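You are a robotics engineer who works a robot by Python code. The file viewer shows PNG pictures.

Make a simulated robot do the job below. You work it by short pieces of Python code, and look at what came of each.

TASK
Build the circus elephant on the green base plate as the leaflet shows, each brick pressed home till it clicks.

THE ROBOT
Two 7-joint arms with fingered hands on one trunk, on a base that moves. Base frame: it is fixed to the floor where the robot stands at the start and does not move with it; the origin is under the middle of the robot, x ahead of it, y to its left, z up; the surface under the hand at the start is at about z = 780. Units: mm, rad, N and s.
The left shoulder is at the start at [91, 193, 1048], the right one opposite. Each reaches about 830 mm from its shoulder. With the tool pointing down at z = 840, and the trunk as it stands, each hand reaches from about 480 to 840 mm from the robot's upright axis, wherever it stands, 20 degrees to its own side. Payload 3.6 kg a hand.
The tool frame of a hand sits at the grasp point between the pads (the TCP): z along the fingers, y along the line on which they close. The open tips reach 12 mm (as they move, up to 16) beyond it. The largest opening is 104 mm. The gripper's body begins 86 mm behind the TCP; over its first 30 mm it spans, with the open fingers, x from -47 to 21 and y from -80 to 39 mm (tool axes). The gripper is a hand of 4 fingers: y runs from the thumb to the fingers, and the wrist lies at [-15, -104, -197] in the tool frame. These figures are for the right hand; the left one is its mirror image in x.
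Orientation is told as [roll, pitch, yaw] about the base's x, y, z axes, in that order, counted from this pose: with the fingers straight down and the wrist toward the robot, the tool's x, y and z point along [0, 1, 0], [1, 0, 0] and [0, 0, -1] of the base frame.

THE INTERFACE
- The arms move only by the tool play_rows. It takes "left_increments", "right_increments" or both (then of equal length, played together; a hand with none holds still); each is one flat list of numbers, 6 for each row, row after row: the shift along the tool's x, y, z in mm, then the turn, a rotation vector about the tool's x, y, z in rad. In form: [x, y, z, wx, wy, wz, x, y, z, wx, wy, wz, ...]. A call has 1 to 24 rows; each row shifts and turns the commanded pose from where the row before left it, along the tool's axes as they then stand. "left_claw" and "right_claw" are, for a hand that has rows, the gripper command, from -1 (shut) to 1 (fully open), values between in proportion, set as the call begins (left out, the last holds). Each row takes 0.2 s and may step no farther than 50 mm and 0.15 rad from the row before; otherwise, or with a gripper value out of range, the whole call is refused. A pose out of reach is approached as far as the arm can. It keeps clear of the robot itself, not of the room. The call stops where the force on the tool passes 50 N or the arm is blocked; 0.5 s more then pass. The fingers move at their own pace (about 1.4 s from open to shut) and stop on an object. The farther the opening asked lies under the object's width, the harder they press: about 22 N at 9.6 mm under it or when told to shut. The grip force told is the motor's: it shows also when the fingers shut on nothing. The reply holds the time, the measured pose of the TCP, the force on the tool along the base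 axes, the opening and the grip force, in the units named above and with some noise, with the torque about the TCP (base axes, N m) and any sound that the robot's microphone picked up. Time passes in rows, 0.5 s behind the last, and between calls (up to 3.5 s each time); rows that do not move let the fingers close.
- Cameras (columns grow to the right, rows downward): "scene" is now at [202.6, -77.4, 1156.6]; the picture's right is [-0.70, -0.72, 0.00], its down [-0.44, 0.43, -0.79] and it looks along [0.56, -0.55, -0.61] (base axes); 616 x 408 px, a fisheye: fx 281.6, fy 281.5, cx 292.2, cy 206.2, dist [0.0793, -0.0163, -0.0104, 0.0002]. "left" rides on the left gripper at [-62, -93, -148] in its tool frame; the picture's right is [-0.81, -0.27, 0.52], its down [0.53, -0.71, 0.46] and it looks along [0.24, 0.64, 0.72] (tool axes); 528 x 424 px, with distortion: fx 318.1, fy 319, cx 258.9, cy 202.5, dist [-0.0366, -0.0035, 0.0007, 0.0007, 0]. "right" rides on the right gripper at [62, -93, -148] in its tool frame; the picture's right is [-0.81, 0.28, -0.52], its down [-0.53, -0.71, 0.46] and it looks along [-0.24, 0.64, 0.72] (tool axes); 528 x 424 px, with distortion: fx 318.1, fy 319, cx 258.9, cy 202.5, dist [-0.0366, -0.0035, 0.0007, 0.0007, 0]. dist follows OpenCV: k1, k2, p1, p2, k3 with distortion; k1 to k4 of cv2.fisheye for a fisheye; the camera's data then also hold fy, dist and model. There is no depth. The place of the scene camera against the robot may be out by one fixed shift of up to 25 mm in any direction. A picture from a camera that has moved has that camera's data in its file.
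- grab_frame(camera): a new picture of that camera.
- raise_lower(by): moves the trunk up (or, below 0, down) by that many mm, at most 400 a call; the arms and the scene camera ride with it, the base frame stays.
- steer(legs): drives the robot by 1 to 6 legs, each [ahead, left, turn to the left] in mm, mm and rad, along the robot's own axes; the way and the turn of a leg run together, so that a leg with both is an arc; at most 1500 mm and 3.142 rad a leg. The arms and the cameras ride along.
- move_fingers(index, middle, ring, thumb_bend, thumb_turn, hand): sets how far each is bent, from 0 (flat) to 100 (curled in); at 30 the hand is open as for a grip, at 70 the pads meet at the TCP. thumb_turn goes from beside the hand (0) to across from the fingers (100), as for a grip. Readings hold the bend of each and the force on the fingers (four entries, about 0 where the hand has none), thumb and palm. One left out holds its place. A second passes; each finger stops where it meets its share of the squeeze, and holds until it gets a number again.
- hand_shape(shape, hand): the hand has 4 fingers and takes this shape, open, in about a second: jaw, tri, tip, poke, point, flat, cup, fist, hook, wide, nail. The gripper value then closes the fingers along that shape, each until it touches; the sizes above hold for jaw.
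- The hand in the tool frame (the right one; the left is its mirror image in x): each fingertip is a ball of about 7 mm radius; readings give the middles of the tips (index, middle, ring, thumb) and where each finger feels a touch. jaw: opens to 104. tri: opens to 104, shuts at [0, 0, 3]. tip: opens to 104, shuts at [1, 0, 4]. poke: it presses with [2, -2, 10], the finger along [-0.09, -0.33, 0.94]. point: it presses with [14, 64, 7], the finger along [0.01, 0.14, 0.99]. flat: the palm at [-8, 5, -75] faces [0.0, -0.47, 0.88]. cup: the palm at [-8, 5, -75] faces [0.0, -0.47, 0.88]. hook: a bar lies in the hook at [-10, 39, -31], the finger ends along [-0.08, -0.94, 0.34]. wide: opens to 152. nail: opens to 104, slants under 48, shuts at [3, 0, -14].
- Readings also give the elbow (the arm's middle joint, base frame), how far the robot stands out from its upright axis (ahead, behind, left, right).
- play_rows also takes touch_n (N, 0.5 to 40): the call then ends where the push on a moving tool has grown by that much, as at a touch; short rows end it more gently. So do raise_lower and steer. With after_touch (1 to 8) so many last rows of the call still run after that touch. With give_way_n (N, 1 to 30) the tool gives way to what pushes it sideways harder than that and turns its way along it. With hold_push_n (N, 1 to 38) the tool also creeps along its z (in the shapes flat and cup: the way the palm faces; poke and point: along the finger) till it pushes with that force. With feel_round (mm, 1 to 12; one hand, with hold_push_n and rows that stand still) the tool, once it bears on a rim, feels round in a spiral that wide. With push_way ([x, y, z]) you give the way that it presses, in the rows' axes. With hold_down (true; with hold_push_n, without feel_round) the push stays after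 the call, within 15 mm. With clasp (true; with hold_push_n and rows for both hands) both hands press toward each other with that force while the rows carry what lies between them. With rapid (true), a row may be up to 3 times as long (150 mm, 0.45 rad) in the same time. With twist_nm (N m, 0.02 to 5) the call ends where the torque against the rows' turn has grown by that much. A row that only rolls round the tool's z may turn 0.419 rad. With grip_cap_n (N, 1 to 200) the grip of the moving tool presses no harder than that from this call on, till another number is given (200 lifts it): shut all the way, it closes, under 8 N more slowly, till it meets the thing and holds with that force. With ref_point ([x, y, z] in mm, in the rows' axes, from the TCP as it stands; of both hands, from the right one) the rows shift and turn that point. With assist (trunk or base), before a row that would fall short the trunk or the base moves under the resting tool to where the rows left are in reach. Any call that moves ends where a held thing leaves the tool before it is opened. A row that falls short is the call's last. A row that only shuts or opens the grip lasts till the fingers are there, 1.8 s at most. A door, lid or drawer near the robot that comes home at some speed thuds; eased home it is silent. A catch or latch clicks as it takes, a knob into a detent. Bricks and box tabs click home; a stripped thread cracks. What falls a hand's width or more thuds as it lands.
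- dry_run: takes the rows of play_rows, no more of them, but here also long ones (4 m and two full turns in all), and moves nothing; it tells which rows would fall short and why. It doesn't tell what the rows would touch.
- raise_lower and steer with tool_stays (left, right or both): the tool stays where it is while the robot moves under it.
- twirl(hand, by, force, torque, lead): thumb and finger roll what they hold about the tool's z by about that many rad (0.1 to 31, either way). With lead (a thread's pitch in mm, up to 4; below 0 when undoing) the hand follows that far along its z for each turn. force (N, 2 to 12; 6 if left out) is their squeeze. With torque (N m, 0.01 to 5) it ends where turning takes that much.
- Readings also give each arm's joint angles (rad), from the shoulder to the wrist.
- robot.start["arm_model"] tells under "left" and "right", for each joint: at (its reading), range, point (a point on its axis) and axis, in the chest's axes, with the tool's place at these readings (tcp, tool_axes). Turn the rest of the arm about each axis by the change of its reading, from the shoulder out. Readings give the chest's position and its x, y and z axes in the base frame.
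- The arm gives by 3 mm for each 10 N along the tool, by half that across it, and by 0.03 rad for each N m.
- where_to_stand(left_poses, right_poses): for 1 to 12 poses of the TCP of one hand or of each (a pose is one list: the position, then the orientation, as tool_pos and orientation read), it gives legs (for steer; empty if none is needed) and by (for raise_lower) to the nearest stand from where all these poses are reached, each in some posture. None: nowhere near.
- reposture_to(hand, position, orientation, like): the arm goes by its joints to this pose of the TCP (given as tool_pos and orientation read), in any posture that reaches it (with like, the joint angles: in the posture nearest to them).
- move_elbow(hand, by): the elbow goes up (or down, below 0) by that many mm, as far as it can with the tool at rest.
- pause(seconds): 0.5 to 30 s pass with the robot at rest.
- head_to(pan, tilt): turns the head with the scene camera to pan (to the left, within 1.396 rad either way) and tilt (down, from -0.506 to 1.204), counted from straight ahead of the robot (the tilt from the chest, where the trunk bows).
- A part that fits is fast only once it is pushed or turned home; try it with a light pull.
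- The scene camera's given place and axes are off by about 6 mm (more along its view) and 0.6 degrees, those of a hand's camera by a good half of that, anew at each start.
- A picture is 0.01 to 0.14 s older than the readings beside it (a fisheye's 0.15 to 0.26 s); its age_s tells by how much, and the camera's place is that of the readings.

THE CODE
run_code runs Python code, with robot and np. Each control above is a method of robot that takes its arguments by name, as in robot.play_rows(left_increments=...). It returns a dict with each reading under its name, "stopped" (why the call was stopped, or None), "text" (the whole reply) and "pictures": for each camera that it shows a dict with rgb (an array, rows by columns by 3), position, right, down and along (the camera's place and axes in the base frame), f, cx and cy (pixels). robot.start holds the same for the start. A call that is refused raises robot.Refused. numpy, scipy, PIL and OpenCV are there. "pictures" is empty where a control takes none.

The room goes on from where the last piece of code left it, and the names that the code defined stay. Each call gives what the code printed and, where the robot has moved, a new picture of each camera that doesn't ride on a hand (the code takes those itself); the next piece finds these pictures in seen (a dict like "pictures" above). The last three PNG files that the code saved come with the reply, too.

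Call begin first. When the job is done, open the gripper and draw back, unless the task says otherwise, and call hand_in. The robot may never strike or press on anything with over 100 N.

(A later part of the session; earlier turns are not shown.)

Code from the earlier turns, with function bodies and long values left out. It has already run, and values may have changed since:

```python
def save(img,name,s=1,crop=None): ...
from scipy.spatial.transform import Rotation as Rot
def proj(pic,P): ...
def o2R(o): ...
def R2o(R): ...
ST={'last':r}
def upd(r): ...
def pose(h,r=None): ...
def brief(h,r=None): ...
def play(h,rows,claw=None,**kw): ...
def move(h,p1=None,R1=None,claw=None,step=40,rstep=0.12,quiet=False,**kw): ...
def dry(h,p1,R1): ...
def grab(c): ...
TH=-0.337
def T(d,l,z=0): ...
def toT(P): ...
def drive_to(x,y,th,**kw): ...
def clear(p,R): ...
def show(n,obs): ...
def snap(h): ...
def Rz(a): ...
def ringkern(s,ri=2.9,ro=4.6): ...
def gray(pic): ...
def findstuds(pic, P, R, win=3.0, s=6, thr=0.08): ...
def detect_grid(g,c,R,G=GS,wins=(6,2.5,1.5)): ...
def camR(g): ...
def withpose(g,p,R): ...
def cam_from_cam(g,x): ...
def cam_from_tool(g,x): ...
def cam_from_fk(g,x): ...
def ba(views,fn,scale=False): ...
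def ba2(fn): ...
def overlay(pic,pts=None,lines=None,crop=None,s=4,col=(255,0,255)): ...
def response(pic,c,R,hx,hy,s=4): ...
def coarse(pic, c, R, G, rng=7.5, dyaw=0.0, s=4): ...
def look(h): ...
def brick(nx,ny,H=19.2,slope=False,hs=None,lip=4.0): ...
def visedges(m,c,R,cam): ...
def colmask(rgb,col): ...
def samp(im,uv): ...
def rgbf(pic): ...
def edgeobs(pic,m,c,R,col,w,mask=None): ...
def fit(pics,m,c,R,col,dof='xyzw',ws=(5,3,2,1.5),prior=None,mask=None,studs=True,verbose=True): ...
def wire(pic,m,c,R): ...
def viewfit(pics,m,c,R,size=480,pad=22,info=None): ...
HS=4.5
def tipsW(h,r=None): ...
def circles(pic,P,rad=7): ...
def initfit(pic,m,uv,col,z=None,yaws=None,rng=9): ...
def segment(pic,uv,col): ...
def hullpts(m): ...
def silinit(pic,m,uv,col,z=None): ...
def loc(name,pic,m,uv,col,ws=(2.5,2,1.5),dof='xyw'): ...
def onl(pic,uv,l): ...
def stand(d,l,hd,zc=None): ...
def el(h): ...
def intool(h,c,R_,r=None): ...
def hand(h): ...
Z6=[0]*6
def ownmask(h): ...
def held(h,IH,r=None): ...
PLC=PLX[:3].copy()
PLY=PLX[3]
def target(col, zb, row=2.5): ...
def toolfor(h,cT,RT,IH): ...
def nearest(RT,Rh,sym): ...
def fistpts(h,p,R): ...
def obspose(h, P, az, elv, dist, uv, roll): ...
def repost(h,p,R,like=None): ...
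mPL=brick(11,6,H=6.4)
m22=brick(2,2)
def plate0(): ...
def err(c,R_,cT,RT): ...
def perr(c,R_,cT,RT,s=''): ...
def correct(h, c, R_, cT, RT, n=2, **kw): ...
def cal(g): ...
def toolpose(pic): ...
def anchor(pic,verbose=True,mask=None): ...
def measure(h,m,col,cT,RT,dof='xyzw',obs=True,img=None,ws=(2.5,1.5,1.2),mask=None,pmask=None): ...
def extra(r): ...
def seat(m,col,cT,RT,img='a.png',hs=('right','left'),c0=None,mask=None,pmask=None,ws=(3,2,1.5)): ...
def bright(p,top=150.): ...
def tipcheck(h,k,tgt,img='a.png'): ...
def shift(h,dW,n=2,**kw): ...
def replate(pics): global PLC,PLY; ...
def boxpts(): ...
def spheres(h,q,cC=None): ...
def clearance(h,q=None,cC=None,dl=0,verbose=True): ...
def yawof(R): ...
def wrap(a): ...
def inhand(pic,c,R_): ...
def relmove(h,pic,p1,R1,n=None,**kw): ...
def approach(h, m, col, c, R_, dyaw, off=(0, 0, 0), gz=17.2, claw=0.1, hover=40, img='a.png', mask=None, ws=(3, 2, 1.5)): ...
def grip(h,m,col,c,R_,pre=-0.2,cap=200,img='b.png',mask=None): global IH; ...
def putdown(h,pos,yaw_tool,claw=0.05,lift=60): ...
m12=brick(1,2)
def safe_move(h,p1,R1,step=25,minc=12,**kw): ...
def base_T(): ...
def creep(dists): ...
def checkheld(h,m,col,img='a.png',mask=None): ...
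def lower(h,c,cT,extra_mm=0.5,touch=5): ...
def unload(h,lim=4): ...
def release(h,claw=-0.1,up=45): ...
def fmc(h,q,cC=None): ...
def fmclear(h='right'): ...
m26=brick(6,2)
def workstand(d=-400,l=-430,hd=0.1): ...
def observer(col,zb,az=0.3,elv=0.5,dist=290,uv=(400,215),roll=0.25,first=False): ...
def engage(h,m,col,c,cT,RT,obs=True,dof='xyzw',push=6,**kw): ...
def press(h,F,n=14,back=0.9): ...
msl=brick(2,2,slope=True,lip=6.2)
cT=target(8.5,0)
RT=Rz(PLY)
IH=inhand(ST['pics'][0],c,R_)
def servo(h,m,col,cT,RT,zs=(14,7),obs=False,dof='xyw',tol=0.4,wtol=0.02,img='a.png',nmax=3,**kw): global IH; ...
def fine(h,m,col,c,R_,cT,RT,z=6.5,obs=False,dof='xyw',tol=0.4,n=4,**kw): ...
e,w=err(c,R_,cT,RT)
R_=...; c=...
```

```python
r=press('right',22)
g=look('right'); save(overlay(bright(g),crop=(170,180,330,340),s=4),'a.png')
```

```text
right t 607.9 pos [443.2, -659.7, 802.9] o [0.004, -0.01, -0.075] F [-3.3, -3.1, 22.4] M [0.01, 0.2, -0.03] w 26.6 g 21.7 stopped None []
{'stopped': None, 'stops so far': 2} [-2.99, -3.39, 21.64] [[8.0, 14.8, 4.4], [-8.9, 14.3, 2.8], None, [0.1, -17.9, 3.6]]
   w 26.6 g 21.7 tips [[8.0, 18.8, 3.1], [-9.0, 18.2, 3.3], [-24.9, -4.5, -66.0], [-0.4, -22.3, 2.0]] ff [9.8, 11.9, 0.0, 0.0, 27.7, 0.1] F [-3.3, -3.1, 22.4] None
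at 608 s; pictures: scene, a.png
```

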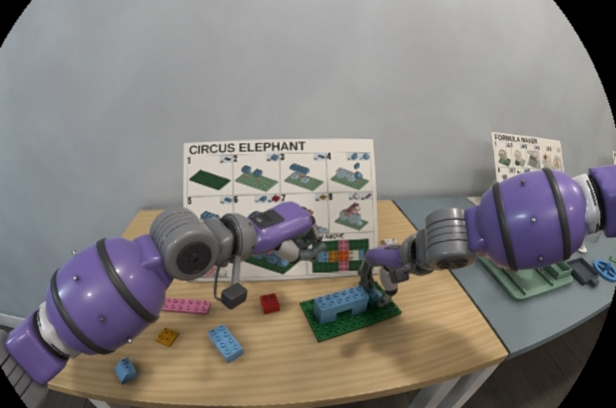

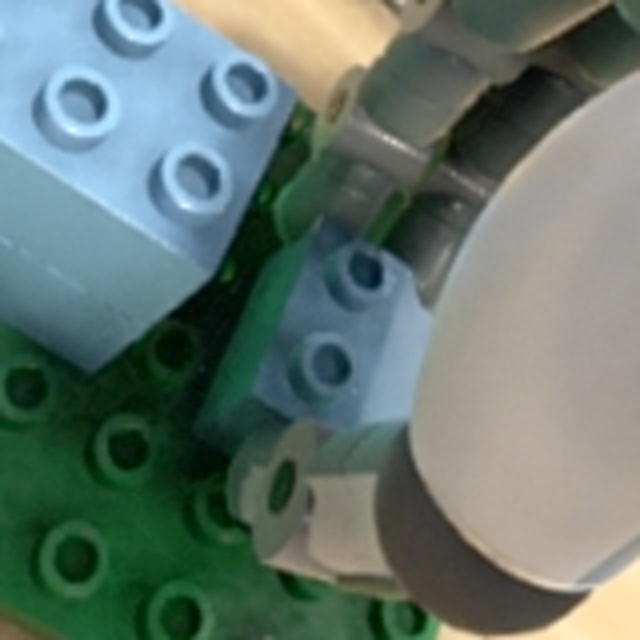

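```python
release('right',up=45); shift('right',Rz(PLY)@[25,0,0],n=3)
c,R_=seat(msl,'blue',cT,RT,hs=('right',),mask=ownmask('right')); replate(ST['pics'])
g=ST['pics'][0]; c2,R2,info=fit([g],msl,cT+[0,0,1.5],RT,'blue',dof='zuv',ws=(3,2,1.5),mask=ownmask('right'),verbose=False); perr(c2,R2,cT,RT)
```

```text
unload [0.7, -0.9, 10.7] None
    unload [1.4, -0.4, 7.7] None
    unload [2.3, -0.3, 6.4] None
    unload [1.4, -0.5, 3.6] None
   w 47.2 g 0.1 tips [[9.2, 29.9, 4.5], [-7.7, 30.0, 4.4], [-24.9, -7.0, -55.0], [0.0, -31.8, 3.0]] ff [0.0, 0.1, 0.0, 0.1, 0.0, 0.0] F [0.8, 0.4, -0.4] None
{'stopped': None, 'stops so far': 2}
  plate in right [ 0.74  0.78 -0.64] [ 2.8 -1.3  3.2] [279] [35] med 0.12
  ERR seat [99] [2] 0.07 [ 0.23  0.86 -0.44] rot mrad [ 15. -21.   7.]
plate now [ 447.21 -610.2   788.72] [ 178.46 -569.21  788.72] -1.6825 moved [7.01 0.31 0.  ]
  ERR  [0.   0.   0.83] rot mrad [  4. -17.  -0.]
at 616 s; pictures: scene, a.png
```

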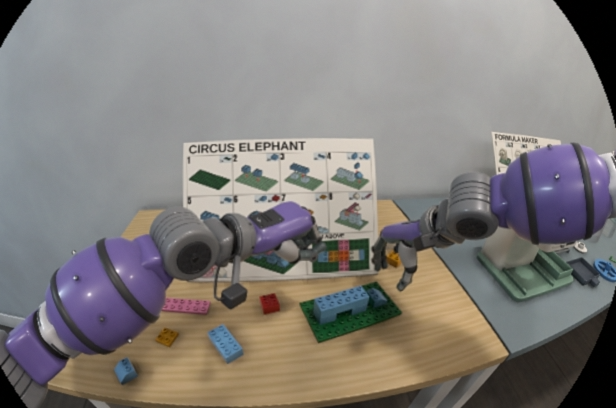

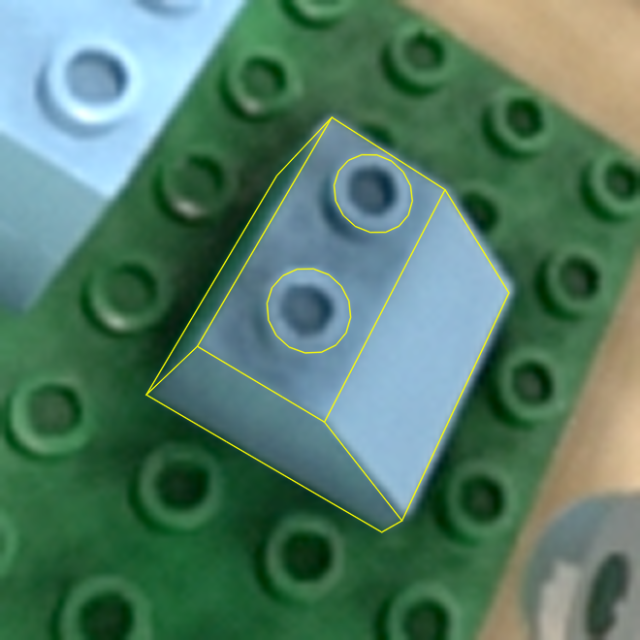

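```python
def poke(h,P,F=22,yaw=None,img='a.png',n=12):
    # P: point of the surface to press on (anchored frame)
    if ST['last'][h+'_shape']!='poke':
        upd(robot.hand_shape(shape='poke',hand=h)); upd(robot.pause(seconds=1.0))
    Rw=o2R([0,0,PLY+np.pi/2 if yaw is None else yaw]); tip=np.array([1.9*(1 if h=='right' else -1),0,3.5])
    p0,_=pose(h); p1=P+[0,0,18]-Rw@tip
    move(h,np.r_[p1[:2],max(p0[2],p1[2])],Rw,step=20,quiet=True); move(h,p1,Rw,step=12,quiet=True)
    for i in range(2):
        a=anchor(look(h),verbose=False); p_,Rt=toolpose(a); tw=p_+Rt@tip; d=P-tw; print('  tip-P',-d@Rz(PLY),ST['last'][h+'_fingertips'][0])
        if np.abs(d[:2]).max()<0.7: break
        shift(h,[d[0],d[1],0])
    r=shift(h,[0,0,d[2]+3],n=10,touch_n=3); brief(h)
    a=anchor(look(h),verbose=False); p_,Rt=toolpose(a); print('  tip-P at touch',(p_+Rt@tip-P)@Rz(PLY),ST['last'].get(h+'_touch'))
    r=play(h,[Z6]*n,hold_push_n=F,push_way=[0,0,1]); brief(h); print(extra(r),r.get(h+'_mean force'),r.get(h+'_touch'),r[h+'_fingertips'][0])
    if img: save(np.hstack([grab('left')['rgb'],grab('right')['rgb']]),img,1.4)
    return r
cT=target(8.5,0); RT=Rz(PLY)
r=poke('right',cT+RT@[2.0,0,20])
```

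```text
tip-P [-2.4  -0.15 19.36] [2.4, -0.5, 2.7]
  tip-P [ 0.35 -0.45 18.48] [2.4, -0.5, 2.7]
right t 624.1 pos [438.6, -670.5, 815.2] o [0.0, 0.006, -0.109] F [0.3, 0.6, 0.6] M [0.02, -0.01, 0.04] w 0.0 g 0.1 stopped stopped in row 10 (right hand): the force on the tool changed by as much as was asked; the commanded pose now lies on the row's line, as far along as the tool got []
  tip-P at touch [ 2.26 -1.83  7.53] None
right t 627.5 pos [441.9, -671.5, 795.9] o [-0.001, -0.01, -0.11] F [-0.4, -5.9, 22.4] M [0.08, -0.04, 0.0] w 0.0 g 0.0 stopped None [('heard', 'click')]
{'stopped': None, 'heard': 'click', 'stops so far': 2} [-0.03, -4.16, 14.2] [[4.5, 0.1, 6.8], None, None, None] [3.0, -1.6, 2.4]
at 628 s; pictures: scene, a.png
```

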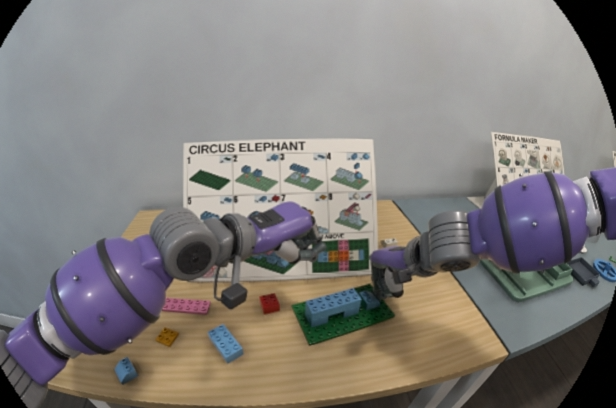

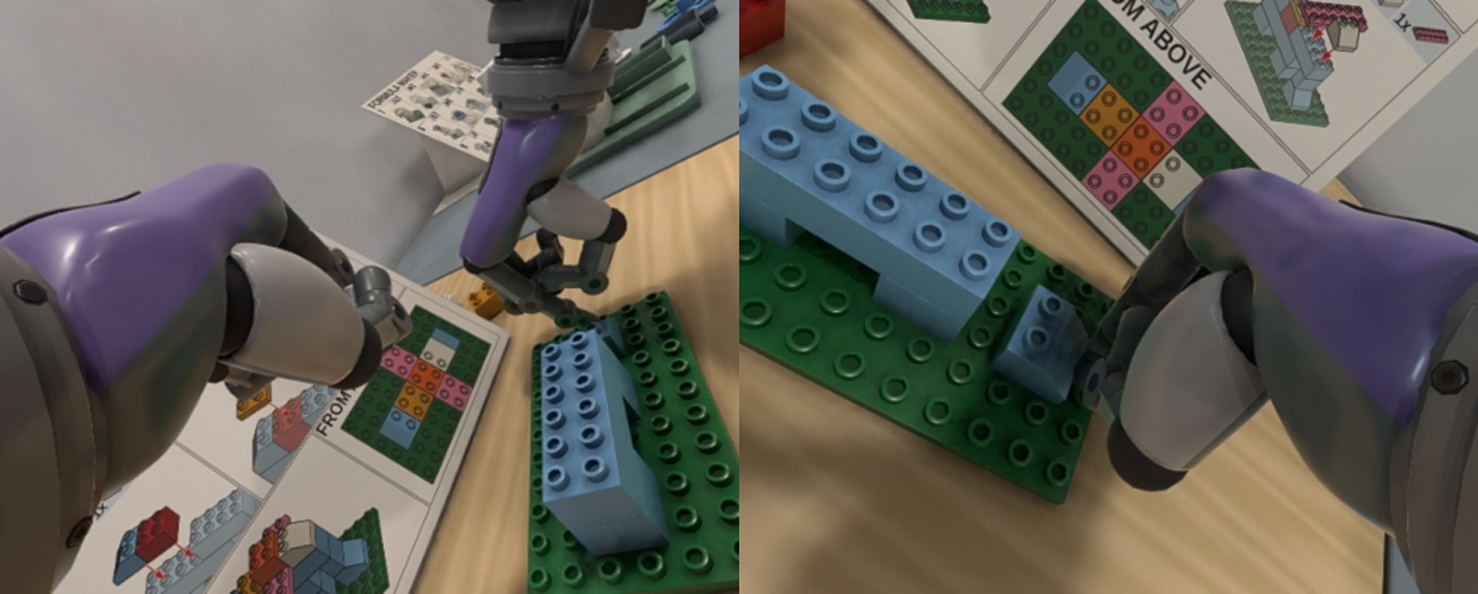

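```python
unload('right',lim=2); shift('right',Rz(PLY)@[4,0,15],n=3); shift('right',[0,0,50],n=3)
def findplate(hs=('right','left'),guess=(0,0,0)):
    global PLC,PLY
    r=upd(robot.pause(seconds=0.5)); gs=[]
    for h in hs:
        go=dict(grab(h)); go['r']=r;go['h']=h; gs.append(cal(go))
    c0,R0_=plate0(); best=None
    for dx in(0,-8,8,-16,16):
        c,R_,info=fit(gs,mPL,c0+R0_@(np.array(guess)+[dx,0,0]),R0_,'green',dof='xyw',ws=(14,9,5,3,2),studs=False,verbose=False)
        if best is None or sum(info['ne'])>sum(best[2]['ne']): best=(c,R_,info)
        if sum(info['ne'])>220*len(hs): break
    c,R_,info=best; PLC=c+[0,0,6.4+HS]; PLY=yawof(R_); print('plate',PLC,toT(PLC),PLY,info['ne'])
    pics=[anchor(g) for g in gs]; replate(pics); return pics
pics=findplate(guess=(-15,0,0))
cT=target(8.5,0); RT=Rz(PLY)
c,R_=seat(msl,'blue',cT,RT,hs=('right',),mask=ownmask('right'))
g=ST['pics'][0]; c2,R2,info=fit([g],msl,cT+[0,0,1],RT,'blue',dof='zuv',ws=(3,2,1.5),mask=ownmask('right'),verbose=False); perr(c2,R2,cT,RT)
save(overlay(g,None,wire(g,mPL,*plate0()),s=2),'b.png')
```

```text
unload [-0.2, -2.0, 14.9] None
    unload [2.3, -0.3, 6.3] None
    unload [3.5, 1.4, 5.2] None
    unload [1.7, -1.2, 2.8] None
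    unload [-0.4, -0.1, 2.3] None
    unload [0.7, -0.1, 2.1] None
    unload [-1.1, 0.0, 1.3] None
plate [ 448.75 -593.68  788.72] [ 174.45 -553.11  788.72] -1.683631219063657 [257, 212]
  plate in right [-0.16 -0.18 -0.34] [2.8 0.3 2.2] [262] [35] med 0.09
  plate in left [-0.11  0.66  0.5 ] [-0.2 -0.9  0.9] [168] [35] med 0.07
plate now [ 448.61 -593.45  788.72] [ 174.24 -552.94  788.72] -1.6821 moved [ 8.4  17.06  0.  ]
  plate in right [-0.04 -0.43 -0.3 ] [2.6 0.2 0.6] [245] [35] med 0.10
  ERR seat [105] [2] 0.07 [ 0.25  0.98 -1.01] rot mrad [18. -7.  1.]
  ERR  [0.   0.   0.83] rot mrad [ 8. -5. -0.]
at 636 s; pictures: scene, a.png, b.png
```

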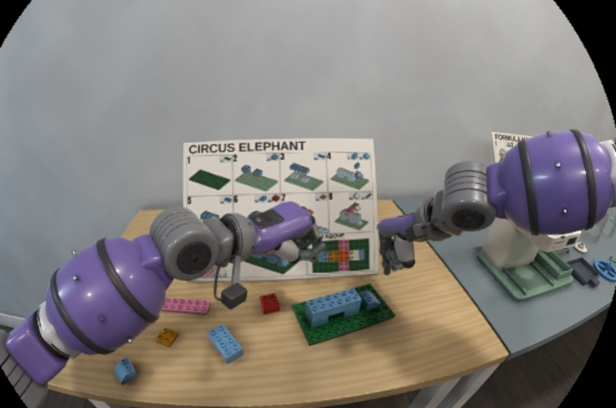

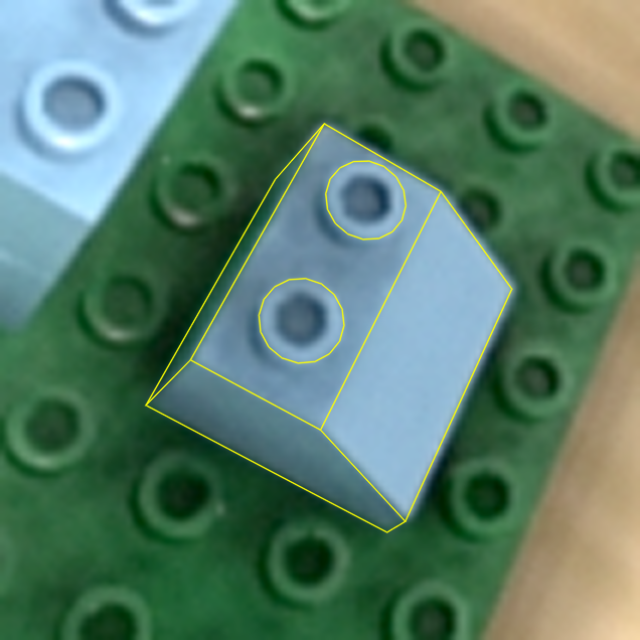

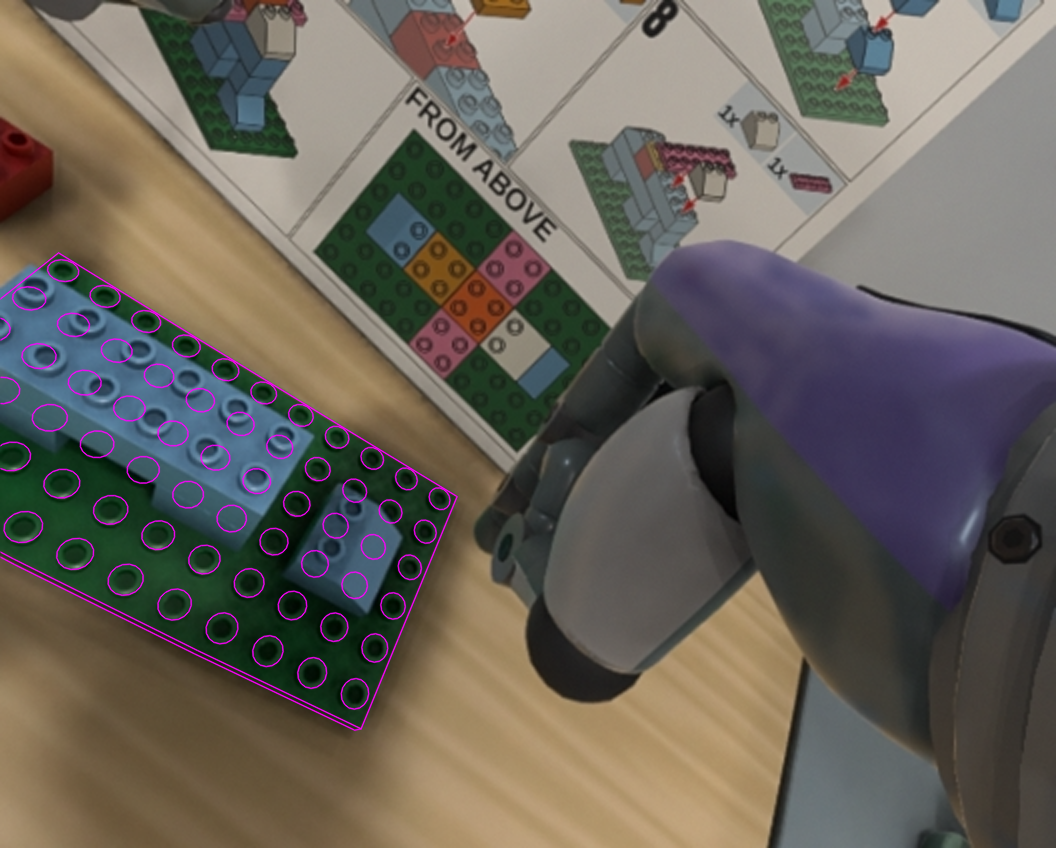

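```python
move('right',T(90,-720,930),quiet=True)
def lowview(col,zb,az=1.2,elv=0.3,dist=260,uv=(400,290),roll=0.1,h='left'):
    pp,Rl=obspose(h,target(col,zb),PLY+az,elv,dist,uv,roll); F=fistpts(h,pp,Rl)
    print(toT(pp),R2o(Rl)-[0,0,TH],'min z',F[:,2].min())
    return pp,Rl
for az in(0.9,1.2):
    pp,Rl=lowview(7,10,az=az); dry('left',pp,Rl)
```

```text
[ 139.75 -509.9   874.03] [ 0.28 -0.95 -0.75] min z 833.9140908830047
every row is in reach
left fingertips at the last pose, as now bent (base frame): [[390.0, -511.0, 900.0], [401.0, -500.0, 901.0], [407.0, -486.0, 904.0], [408.0, -554.0, 895.0]]
[ 119.67 -525.53  874.03] [ 0.28 -0.95 -0.45] min z 833.9140908830047
every row is in reach
left fingertips at the last pose, as now bent (base frame): [[358.0, -532.0, 900.0], [365.0, -519.0, 901.0], [367.0, -503.0, 905.0], [388.0, -568.0, 895.0]]
at 637 s; pictures: scene
```

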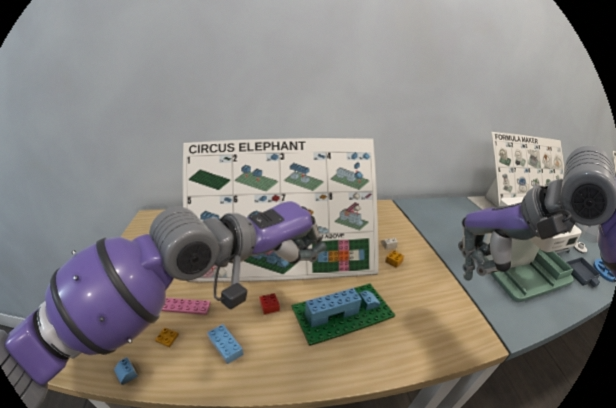

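```python
pp,Rl=lowview(7,10,az=1.2)
move('left',pp+[0,0,50],Rl,quiet=True); el('left')
move('left',pp,Rl,quiet=True); el('left')
g=look('left'); a=anchor(g)
BUILD=[(m22,1.5,0,0,'blue'),(m22,5.5,0,0,'blue'),(m26,3.5,19.2,0,'blue'),(msl,8.5,0,0,'blue')]
def buildview(a,items=None,s=6,pad=12):
    L=[]
    for m,col,zb,yw,_ in (items or BUILD): L+=[l for l in wire(a,m,target(col,zb),Rz(PLY+yw)) if len(l)==4]
    A=np.vstack(L); cr=(A[:,0].min()-pad,A[:,1].min()-pad,A[:,0].max()+pad,A[:,1].max()+pad)
    b=bright(a); return np.hstack([overlay(b,None,None,cr,s),overlay(b,None,L,cr,s,col=(255,255,0))])
save(buildview(a,s=4),'a.png'); save(buildview(a,BUILD[3:],s=9),'b.png')
for m,col,zb,yw,cl in BUILD:
    c2,R2,info=fit([a],m,target(col,zb),Rz(PLY+yw),cl,dof='zv' if False else 'z',ws=(2,1.5),verbose=False,studs=False); perr(c2,R2,target(col,zb),Rz(PLY+yw),str(info['ne']))
```

```text
[ 119.67 -525.53  874.03] [ 0.28 -0.95 -0.45] min z 833.9140908830047
   tcp [ 120.3  -526.01  923.2 ] elbow [-179.28 -241.36  786.  ] wrist [ -94.28 -466.83  950.75] q [1.073, -0.024, -1.068, 2.073, -0.726, -1.138, 0.658]
   tcp [ 117.47 -523.08  872.7 ] elbow [-203.31 -229.32  777.  ] wrist [ -96.57 -464.85  900.44] q [0.991, 0.037, -1.101, 2.007, -0.841, -1.03, 0.791]
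  plate in left [ 0.13  0.62 -0.17] [ 0.3  1.3 -0.7] [196] [34] med 0.09
  ERR [49] [0.   0.   0.17] rot mrad [0. 0. 0.]
  ERR [51] [0.   0.   0.12] rot mrad [0. 0. 0.]
  ERR [140] [0.   0.   0.16] rot mrad [0. 0. 0.]
  ERR [76] [0.   0.   0.16] rot mrad [0. 0. 0.]
at 641 s; pictures: scene, a.png, b.png
```

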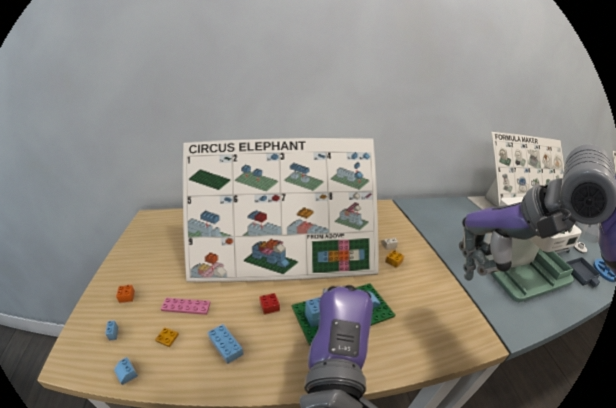

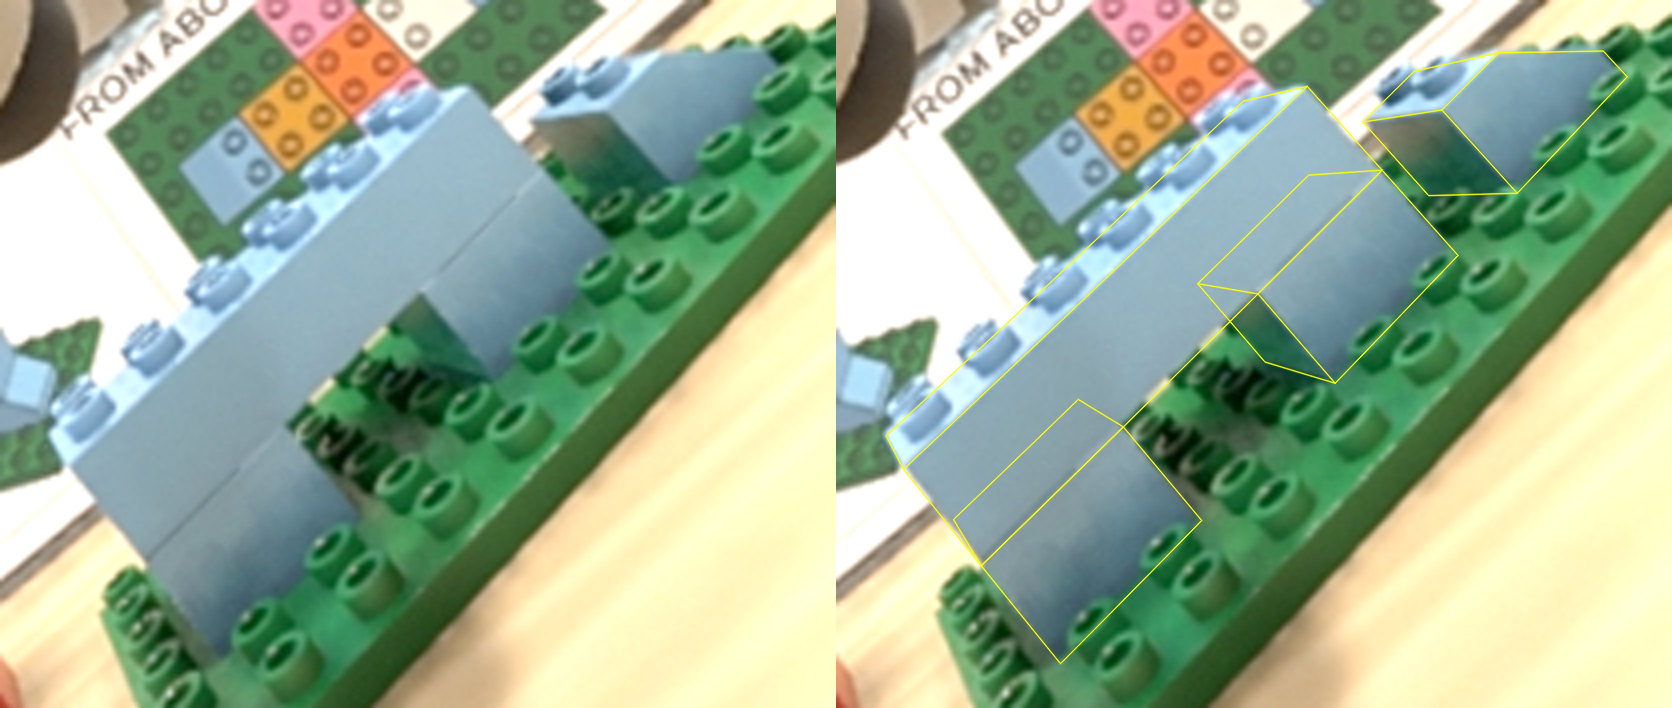

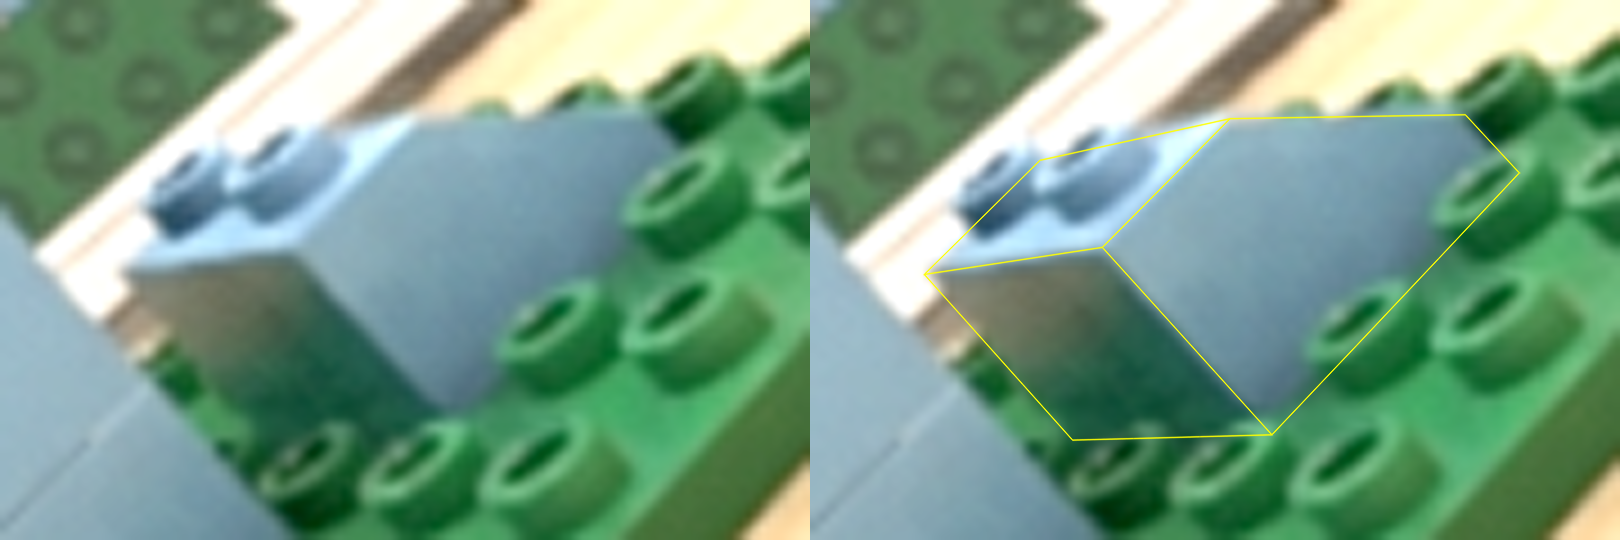

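```python
def parkleft():
    p,Rl=pose('left'); move('left',p+[0,0,60],quiet=True)
    x=ST['last']['robot x, y, heading']; P=np.array([x[0],x[1],0])+Rz(x[2])@[430,190,1000]
    move('left',P,o2R([0.1,-0.5,x[2]-0.9]),quiet=True); el('left')
def parkright(yaw=0.15):
    p,Rl=pose('right'); move('right',np.r_[p[:2],max(p[2],900)],quiet=True)
    x=ST['last']['robot x, y, heading']; P=np.array([x[0],x[1],0])+Rz(x[2])@[490,-200,920]
    move('right',P,o2R([0,0,x[2]+yaw]),quiet=True); el('right')
parkleft(); parkright()
r=upd(robot.hand_shape(shape='tri',hand='right'))
P=T(-420,30); drive_to(P[0],P[1],TH+0.1)
move('right',T(135,-135,860),o2R([0,0,TH+0.21]),claw=0.05); el('right')
g=look('right'); ims=[]
c,R_=loc('b12',g,m12,proj(g,T(140,-115,790))[0],'blue')
loc('orange',g,m22,proj(g,T(235,-110,790))[0],'orange')
save(overlay(g,None,wire(g,m12,c,R_),s=1.5),'a.png')
```

```text
tcp [  80.24 -410.77  958.6 ] elbow [-168.86 -130.47  811.1 ] wrist [-114.44 -323.63 1019.55] q [1.148, 0.325, -0.778, 2.51, -0.04, -1.319, 0.443]
   tcp [ 107.94 -580.57  921.3 ] elbow [-151.08 -833.86 1218.9 ] wrist [  10.97 -621.41 1118.27] q [0.093, 2.21, 0.524, 2.255, 1.33, -0.798, 1.15]
[80.6, 157.6, -0.226] None
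right t 651.2 pos [550.3, -185.0, 859.4] o [-0.005, -0.001, -0.122] F [0.4, 0.6, -0.2] M [0.03, 0.0, 0.02] w 59.9 g 2.5 stopped None []
   tcp [ 135.16 -133.84  859.4 ] elbow [-132.12 -363.85 1196.6 ] wrist [  35.97 -170.42 1055.28] q [-0.145, 2.251, 0.515, 2.1, 1.127, -0.679, 1.246]
b12 [ 559.   -169.67  778.  ] [ 138.3  -116.49  778.  ] yaw 1.472 relTH 1.809 [90] [2] 0.12 sil 0.62
orange [ 653.62 -195.79  778.  ] [ 236.24 -109.86  778.  ] yaw 2.996 relTH 3.333 [71] [2] 0.14 sil 3.99
at 652 s; pictures: scene, a.png
```

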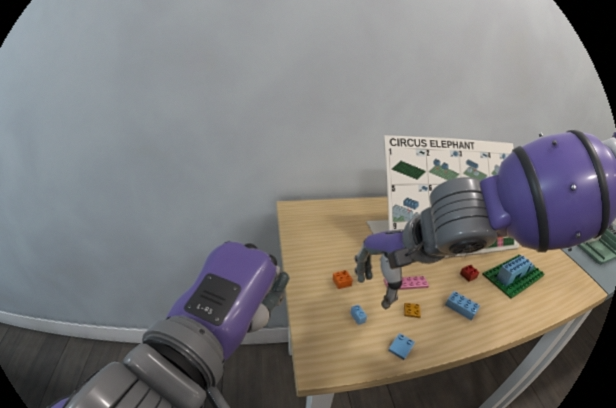

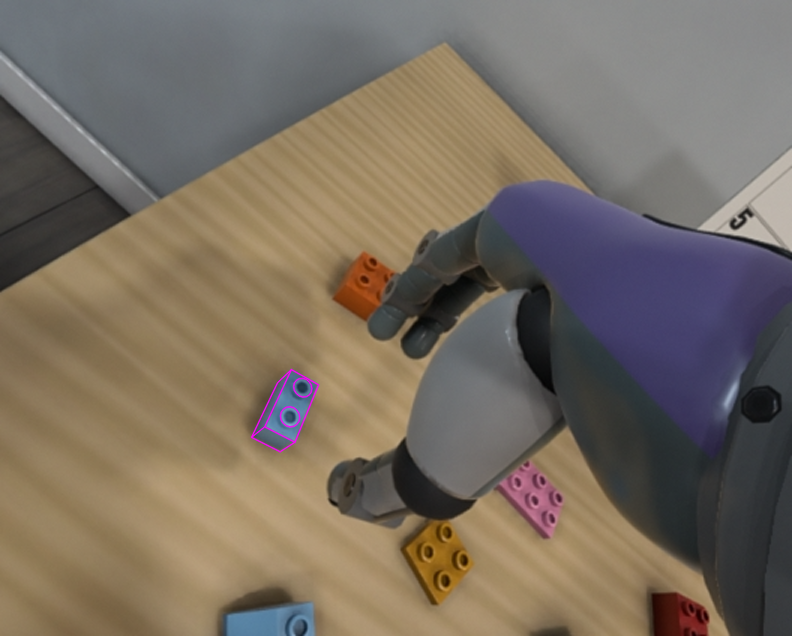

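```python
R_=Rz(yawof(R_)-np.pi)
c,R_=approach('right',m12,'blue',c,R_,np.pi/2,off=(-0.6,0,0),gz=17.0,claw=0.0)
c,R_=grip('right',m12,'blue',c,R_,cap=14)
shift('right',[0,0,20],n=4); hand('right'); checkheld('right',m12,'blue',img='c.png')
```

```text
fit [ 558.59 -169.95  778.  ] rpy [0.0, 0.0, -1.664] [70] [1] med 0.11 sd [0.14 0.07 0.15]
fit [ 558.58 -169.3   778.  ] rpy [0.0, 0.0, -1.669] [66] [2] med 0.13 sd [0.1  0.1  0.13]
fit [ 558.45 -169.78  778.  ] rpy [0.0, 0.0, -1.669] [62] [2] med 0.17 sd [0.1  0.12 0.14]
  in tool [-1.01  0.25 17.39] yaw err 0.000 None [-0.4, 0.1, 0.2]
   w 30.6 g 5.0 tips [[8.8, 21.0, 4.6], [-9.1, 22.1, 3.3], [-24.7, -6.7, -60.2], [0.7, -22.1, 2.5]] ff [1.9, 2.1, 0.0, 0.0, 3.9, 0.1] F [-0.4, 0.9, 0.2] None
   w 26.8 g 14.0 tips [[9.7, 19.9, 3.7], [-9.1, 20.1, 4.6], [-25.0, -4.8, -65.4], [-0.2, -20.2, 3.4]] ff [6.2, 5.6, 0.0, 0.1, 12.5, 0.1] F [0.7, 1.2, 0.3] None
fit [ 557.91 -169.17  778.  ] rpy [0.0, 0.0, -1.693] [59] [2] med 0.10 sd [0.1  0.07 0.11]
  IH [-0.45 -0.37 17.54] [ 3.14  0.   -3.12] [[7.9, 16.2, 3.6], [-7.2, 15.6, 3.3], None, [-0.2, -14.9, 2.7]]
   w 25.4 g 14.3 tips [[8.0, 17.5, 3.6], [-9.5, 19.2, 3.8], [-25.0, -4.5, -65.3], [-0.4, -20.9, 2.8]] ff [4.8, 7.9, 0.0, 0.0, 12.6, 0.0] F [0.1, -0.1, 0.7] None
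  shift in tool [-1.44  2.18  3.18] rot mrad [-10.  13. -31.] [73] [2] [[8.0, 16.0, 4.0], [-7.5, 15.7, 3.9], None, [0.4, -15.4, 2.4]]
at 662 s; pictures: scene, a.png, b.png, c.png
```

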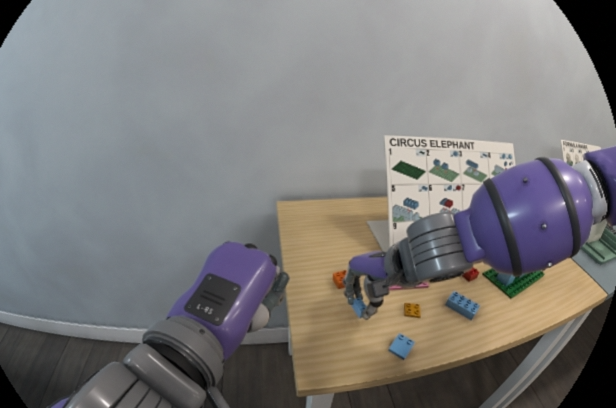

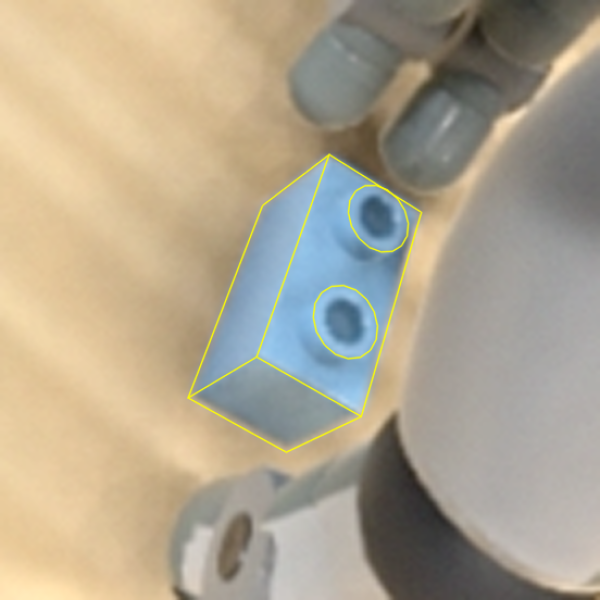

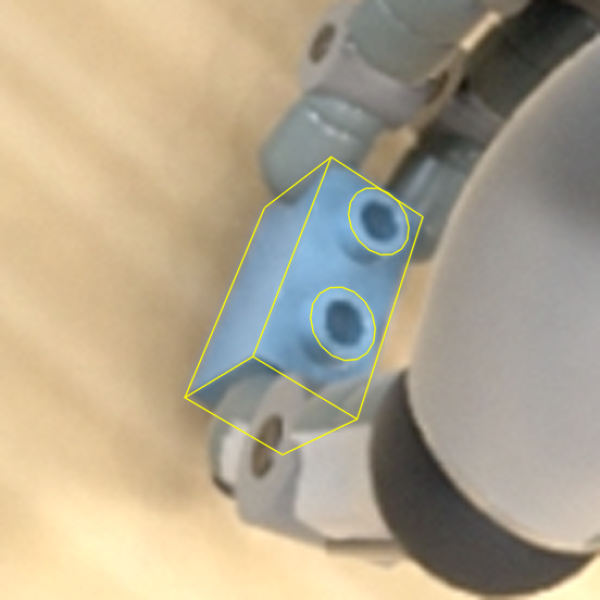

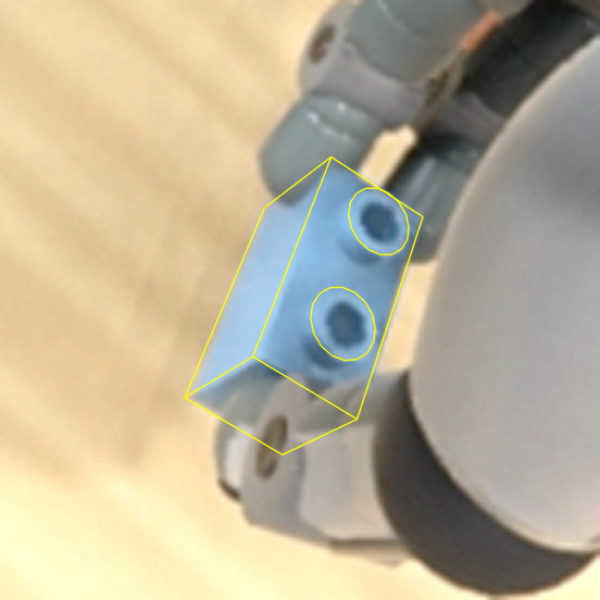

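```python
shift('right',[0,0,85],n=4); move('right',T(100,-135,900),quiet=True)
workstand(l=-420); hand('right')
cT=target(8,19.2); ch,Rh=held('right',IH); RT=nearest(Rz(PLY),Rh,2)
move('right',*toolfor('right',cT+[0,0,60],RT,IH),quiet=True)
move('right',*toolfor('right',cT+[0,0,28],RT,IH),step=15); el('right')
observer(7.5,45,first=True)
c,R_=measure('right',m12,'blue',cT,RT,dof='xyzw',img='a.png',ws=(5,3,2,1.5))
```

```text
[-53.8, -284.2, -0.242] None
   w 24.9 g 10.0 tips [[9.0, 16.5, 3.7], [-8.5, 20.8, 3.6], [-25.0, -4.5, -65.3], [0.0, -20.2, 2.9]] ff [3.4, 7.5, 0.1, 0.0, 8.6, 0.1] F [-0.1, -0.2, -0.4] None
right t 671.6 pos [443.6, -640.6, 847.8] o [0.004, -0.007, -0.087] F [-0.2, 0.5, -0.3] M [0.05, 0.0, 0.01] w 24.8 g 10.2 stopped None []
   tcp [ 185.11 -599.09  847.8 ] elbow [ -99.11 -811.62 1188.3 ] wrist [  85.99 -641.09 1044.21] q [-0.227, 2.3, 0.525, 1.951, 1.196, -0.565, 1.121]
left t 675.2 pos [413.0, -259.5, 1000.8] o [0.131, -0.599, -1.413] F [-0.1, 0.2, -0.2] M [0.04, 0.03, 0.02] w 0.0 g 0.0 stopped None []
   tcp [  30.21 -249.55 1000.8 ] elbow [-295.23   88.99 1034.2 ] wrist [ -73.75  -82.43 1102.67] q [1.45, 1.414, -0.62, 2.306, 2.007, -0.595, -0.483]
   tcp [ 200.18 -467.61  909.2 ] elbow [-84.6  -84.85 931.5 ] wrist [  96.07 -298.82 1010.9 ] q [1.669, 0.447, -1.037, 1.705, 1.127, -0.637, -0.103]
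  plate in right [ 0.13 -0.5  -0.41] [ 1.3 -0.2  0.6] [284] [37] med 0.11
  plate in left [-0.16 -0.75 -1.06] [-1.  -4.5 -0.2] [269] [37] med 0.13
  ERR prior [-0.51 -1.74 27.42] rot mrad [-6. -6. -1.]
  ERR 6dof  [ 1.41 -0.76 26.78] rot mrad [-30. -22. -45.]
  ERR fit   [55, 62] [2, 1] 0.16 [ 1.16 -0.59 26.83] rot mrad [ -6.  -6. -45.]
at 678 s; pictures: scene, a.png
```

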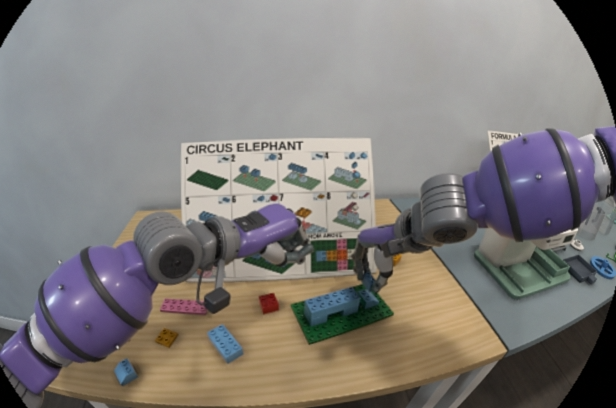

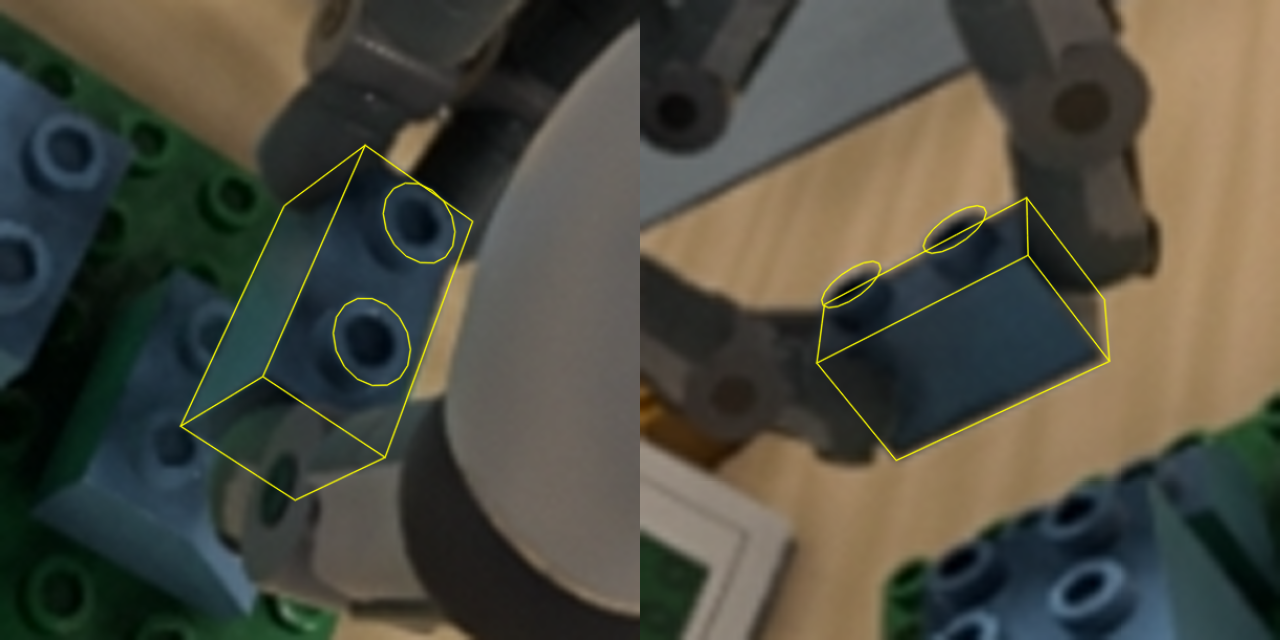

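```python
IH=inhand(ST['pics'][0],c,R_); print(IH[0])
correct('right',c,R_,cT+[0,0,9],Rz(-err(c,R_,cT,RT)[1][2])@R_,touch_n=4); hand('right')
c,R_=measure('right',m12,'blue',cT,RT,obs=False,dof='xyw',img='a.png',ws=(3,2,1.5))
e,w=err(c,R_,cT,RT)
if abs(w[2])>0.025:
    correct('right',c,R_,cT+[0,0,7],Rz(-w[2])@R_,touch_n=4); c,R_=measure('right',m12,'blue',cT,RT,obs=False,dof='xyw',img='a.png')
c,R_=fine('right',m12,'blue',c,R_,cT,RT); hand('right')
e,w=err(c,R_,cT,RT)
if np.abs(e[:2]).max()<0.7 and abs(w[2])<0.035: c,R_=engage('right',m12,'blue',c,cT,RT,obs=False,dof='xyw',push=5)
```

```text
[-2.14  0.74 18.14]
   w 24.6 g 9.6 tips [[9.0, 16.5, 3.7], [-10.2, 21.0, 4.3], [-25.0, -4.5, -65.3], [-0.6, -19.4, 3.1]] ff [1.1, 8.2, 0.0, 0.1, 8.6, 0.1] F [-0.3, -0.3, 0.3] None
  plate in right [ 0.29 -0.29 -0.35] [3.5 0.2 0.9] [268] [25] med 0.11
  ERR prior [0.68 0.38 9.31] rot mrad [-6. -8. -4.]
  ERR 6dof  [1.43 1.93 7.18] rot mrad [  5. -13.   4.]
  ERR fit   [47] [2] 0.09 [0.48 0.24 9.31] rot mrad [-6. -8.  1.]
  plate in right [-0.01 -0.92  0.05] [3.6 0.3 0.5] [276] [26] med 0.11
  ERR prior [0.7  0.37 7.31] rot mrad [-6. -8. -5.]
  ERR 6dof  [1.5  1.81 5.31] rot mrad [  4. -17.   3.]
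  ERR fit   [38] [2] 0.09 [0.49 0.23 7.31] rot mrad [-6. -8.  1.]
  plate in right [-0.87 -0.9  -0.04] [3.8 1.1 1.6] [290] [25] med 0.12
  ERR prior [-0.29  0.6   5.67] rot mrad [-6. -8. -4.]
  ERR 6dof  [-2.37 -2.1   8.52] rot mrad [-37.  30. -12.]
  ERR fit   [38] [2] 0.05 [-0.47  0.43  5.67] rot mrad [-6. -8.  0.]
  plate in right [-0.26 -0.71 -0.57] [3.4 0.9 1.4] [282] [26] med 0.11
  ERR prior [-0.28  0.62  6.76] rot mrad [-6. -8. -5.]
  ERR 6dof  [0.49 1.85 5.03] rot mrad [  2. -20.   2.]
  ERR fit   [42] [2] 0.07 [-0.45  0.48  6.76] rot mrad [-6. -8. -1.]
  plate in right [ 0.09 -0.74 -0.57] [2.9 1.  1. ] [276] [24] med 0.10
  ERR prior [0.68 0.37 6.72] rot mrad [-6. -7. -4.]
  ERR 6dof  [1.33 1.41 5.22] rot mrad [  1. -19.   1.]
  ERR fit   [38] [2] 0.07 [0.49 0.22 6.72] rot mrad [-6. -7. -0.]
   w 24.6 g 9.7 tips [[9.0, 16.5, 3.7], [-10.2, 21.0, 4.3], [-25.0, -4.5, -65.3], [-0.6, -19.4, 3.1]] ff [1.2, 8.2, 0.0, 0.0, 8.5, 0.0] F [0.4, 0.5, -0.8] None
right t 687.2 pos [444.2, -638.5, 823.1] o [-0.004, 0.005, -0.044] F [-0.2, -1.3, 0.7] M [-0.02, 0.03, 0.0] w 25.7 g 13.8 stopped stopped in row 9 (right hand): the force on the tool changed by as much as was asked; the commanded pose now lies on the row's line, as far along as the tool got []
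right t 688.5 pos [444.5, -639.4, 822.1] o [-0.005, 0.003, -0.044] F [-0.6, -0.3, 3.9] M [-0.02, 0.02, -0.01] w 25.8 g 14.0 stopped None []
{'stopped': None, 'stops so far': 2} [-0.64, -0.48, 3.88]
  plate in right [ 0.38 -1.16 -0.56] [ 1.5  1.5 -2.1] [297] [23] med 0.10
  ERR prior [-0.52 -0.01  1.77] rot mrad [-4. -8. -0.]
  ERR 6dof  [-0.38  1.03  1.41] rot mrad [ 1.  3. 11.]
  ERR fit   [44] [2] 0.08 [-0.31  0.68  1.77] rot mrad [-4. -8.  6.]
at 689 s; pictures: scene, a.png
```

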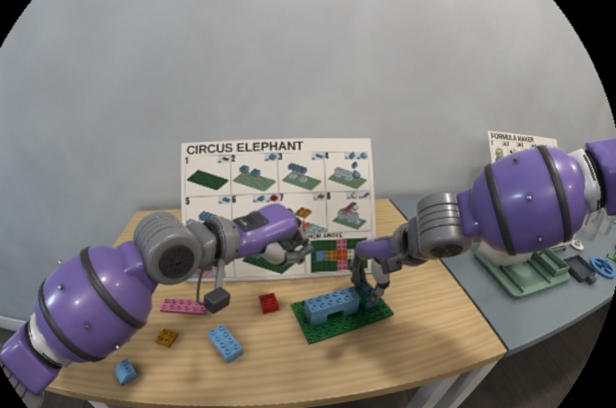

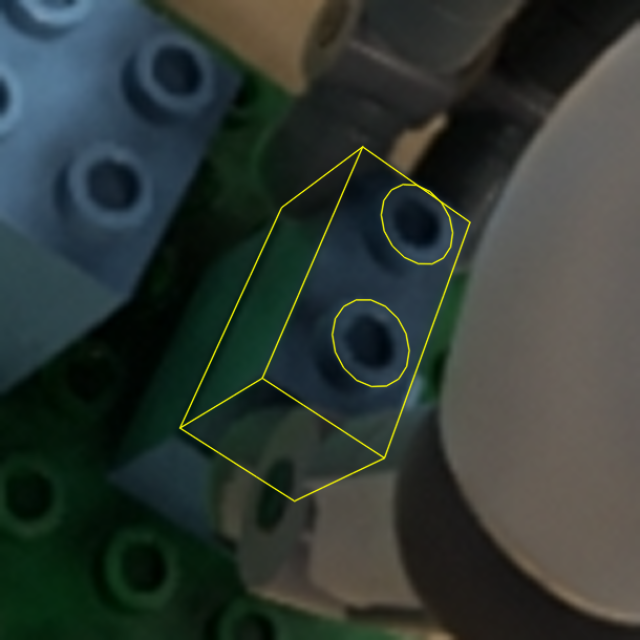

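```python
r=press('right',13,n=12,back=0.6)
if r.get('heard'):
    release('right',up=40); play('right',[Z6],claw=0.05,grip_cap_n=200); shift('right',Rz(PLY)@[25,0,10],n=3)
    c,R_=seat(m12,'blue',cT,RT,c0=cT,hs=('right',),mask=ownmask('right')); replate(ST['pics'])
```

```text
right t 691.6 pos [444.3, -639.0, 819.3] o [-0.006, -0.003, -0.046] F [-1.7, -2.0, 12.5] M [-0.05, 0.04, -0.02] w 26.7 g 14.0 stopped None [('heard', 'click')]
{'stopped': None, 'heard': 'click', 'stops so far': 2} [-1.47, -2.34, 12.96] [[4.4, 17.0, 7.3], [-9.0, 16.3, 2.8], None, [-1.1, -14.2, 2.2]]
   w 26.7 g 14.0 tips [[8.4, 17.0, 2.7], [-9.2, 19.7, 3.2], [-25.0, -4.5, -65.3], [-1.4, -20.4, 1.8]] ff [2.9, 12.5, 0.0, 0.0, 15.2, 0.1] F [-1.7, -2.0, 12.5] None
    unload [0.0, -1.3, 8.5] None
    unload [1.1, -0.1, 3.7] None
   w 47.6 g 0.0 tips [[8.1, 29.8, 4.4], [-8.3, 30.0, 2.9], [-26.1, -7.0, -55.7], [-0.3, -31.1, 3.1]] ff [0.0, 0.1, 0.0, 0.1, 0.0, 0.1] F [-0.1, -0.2, 0.0] None
{'stopped': None, 'stops so far': 2}
  plate in right [ 0.51 -1.82 -0.19] [ 2.8 -0.6 -3.6] [275] [37] med 0.09
  ERR seat [72] [2] 0.08 [ 0.45  1.54 -1.92] rot mrad [21. -8. -6.]
plate now [ 449.11 -595.31  788.72] [ 175.33 -554.52  788.72] -1.6856 moved [ 8.9  15.21  0.  ]
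at 699 s; pictures: scene, a.png
```

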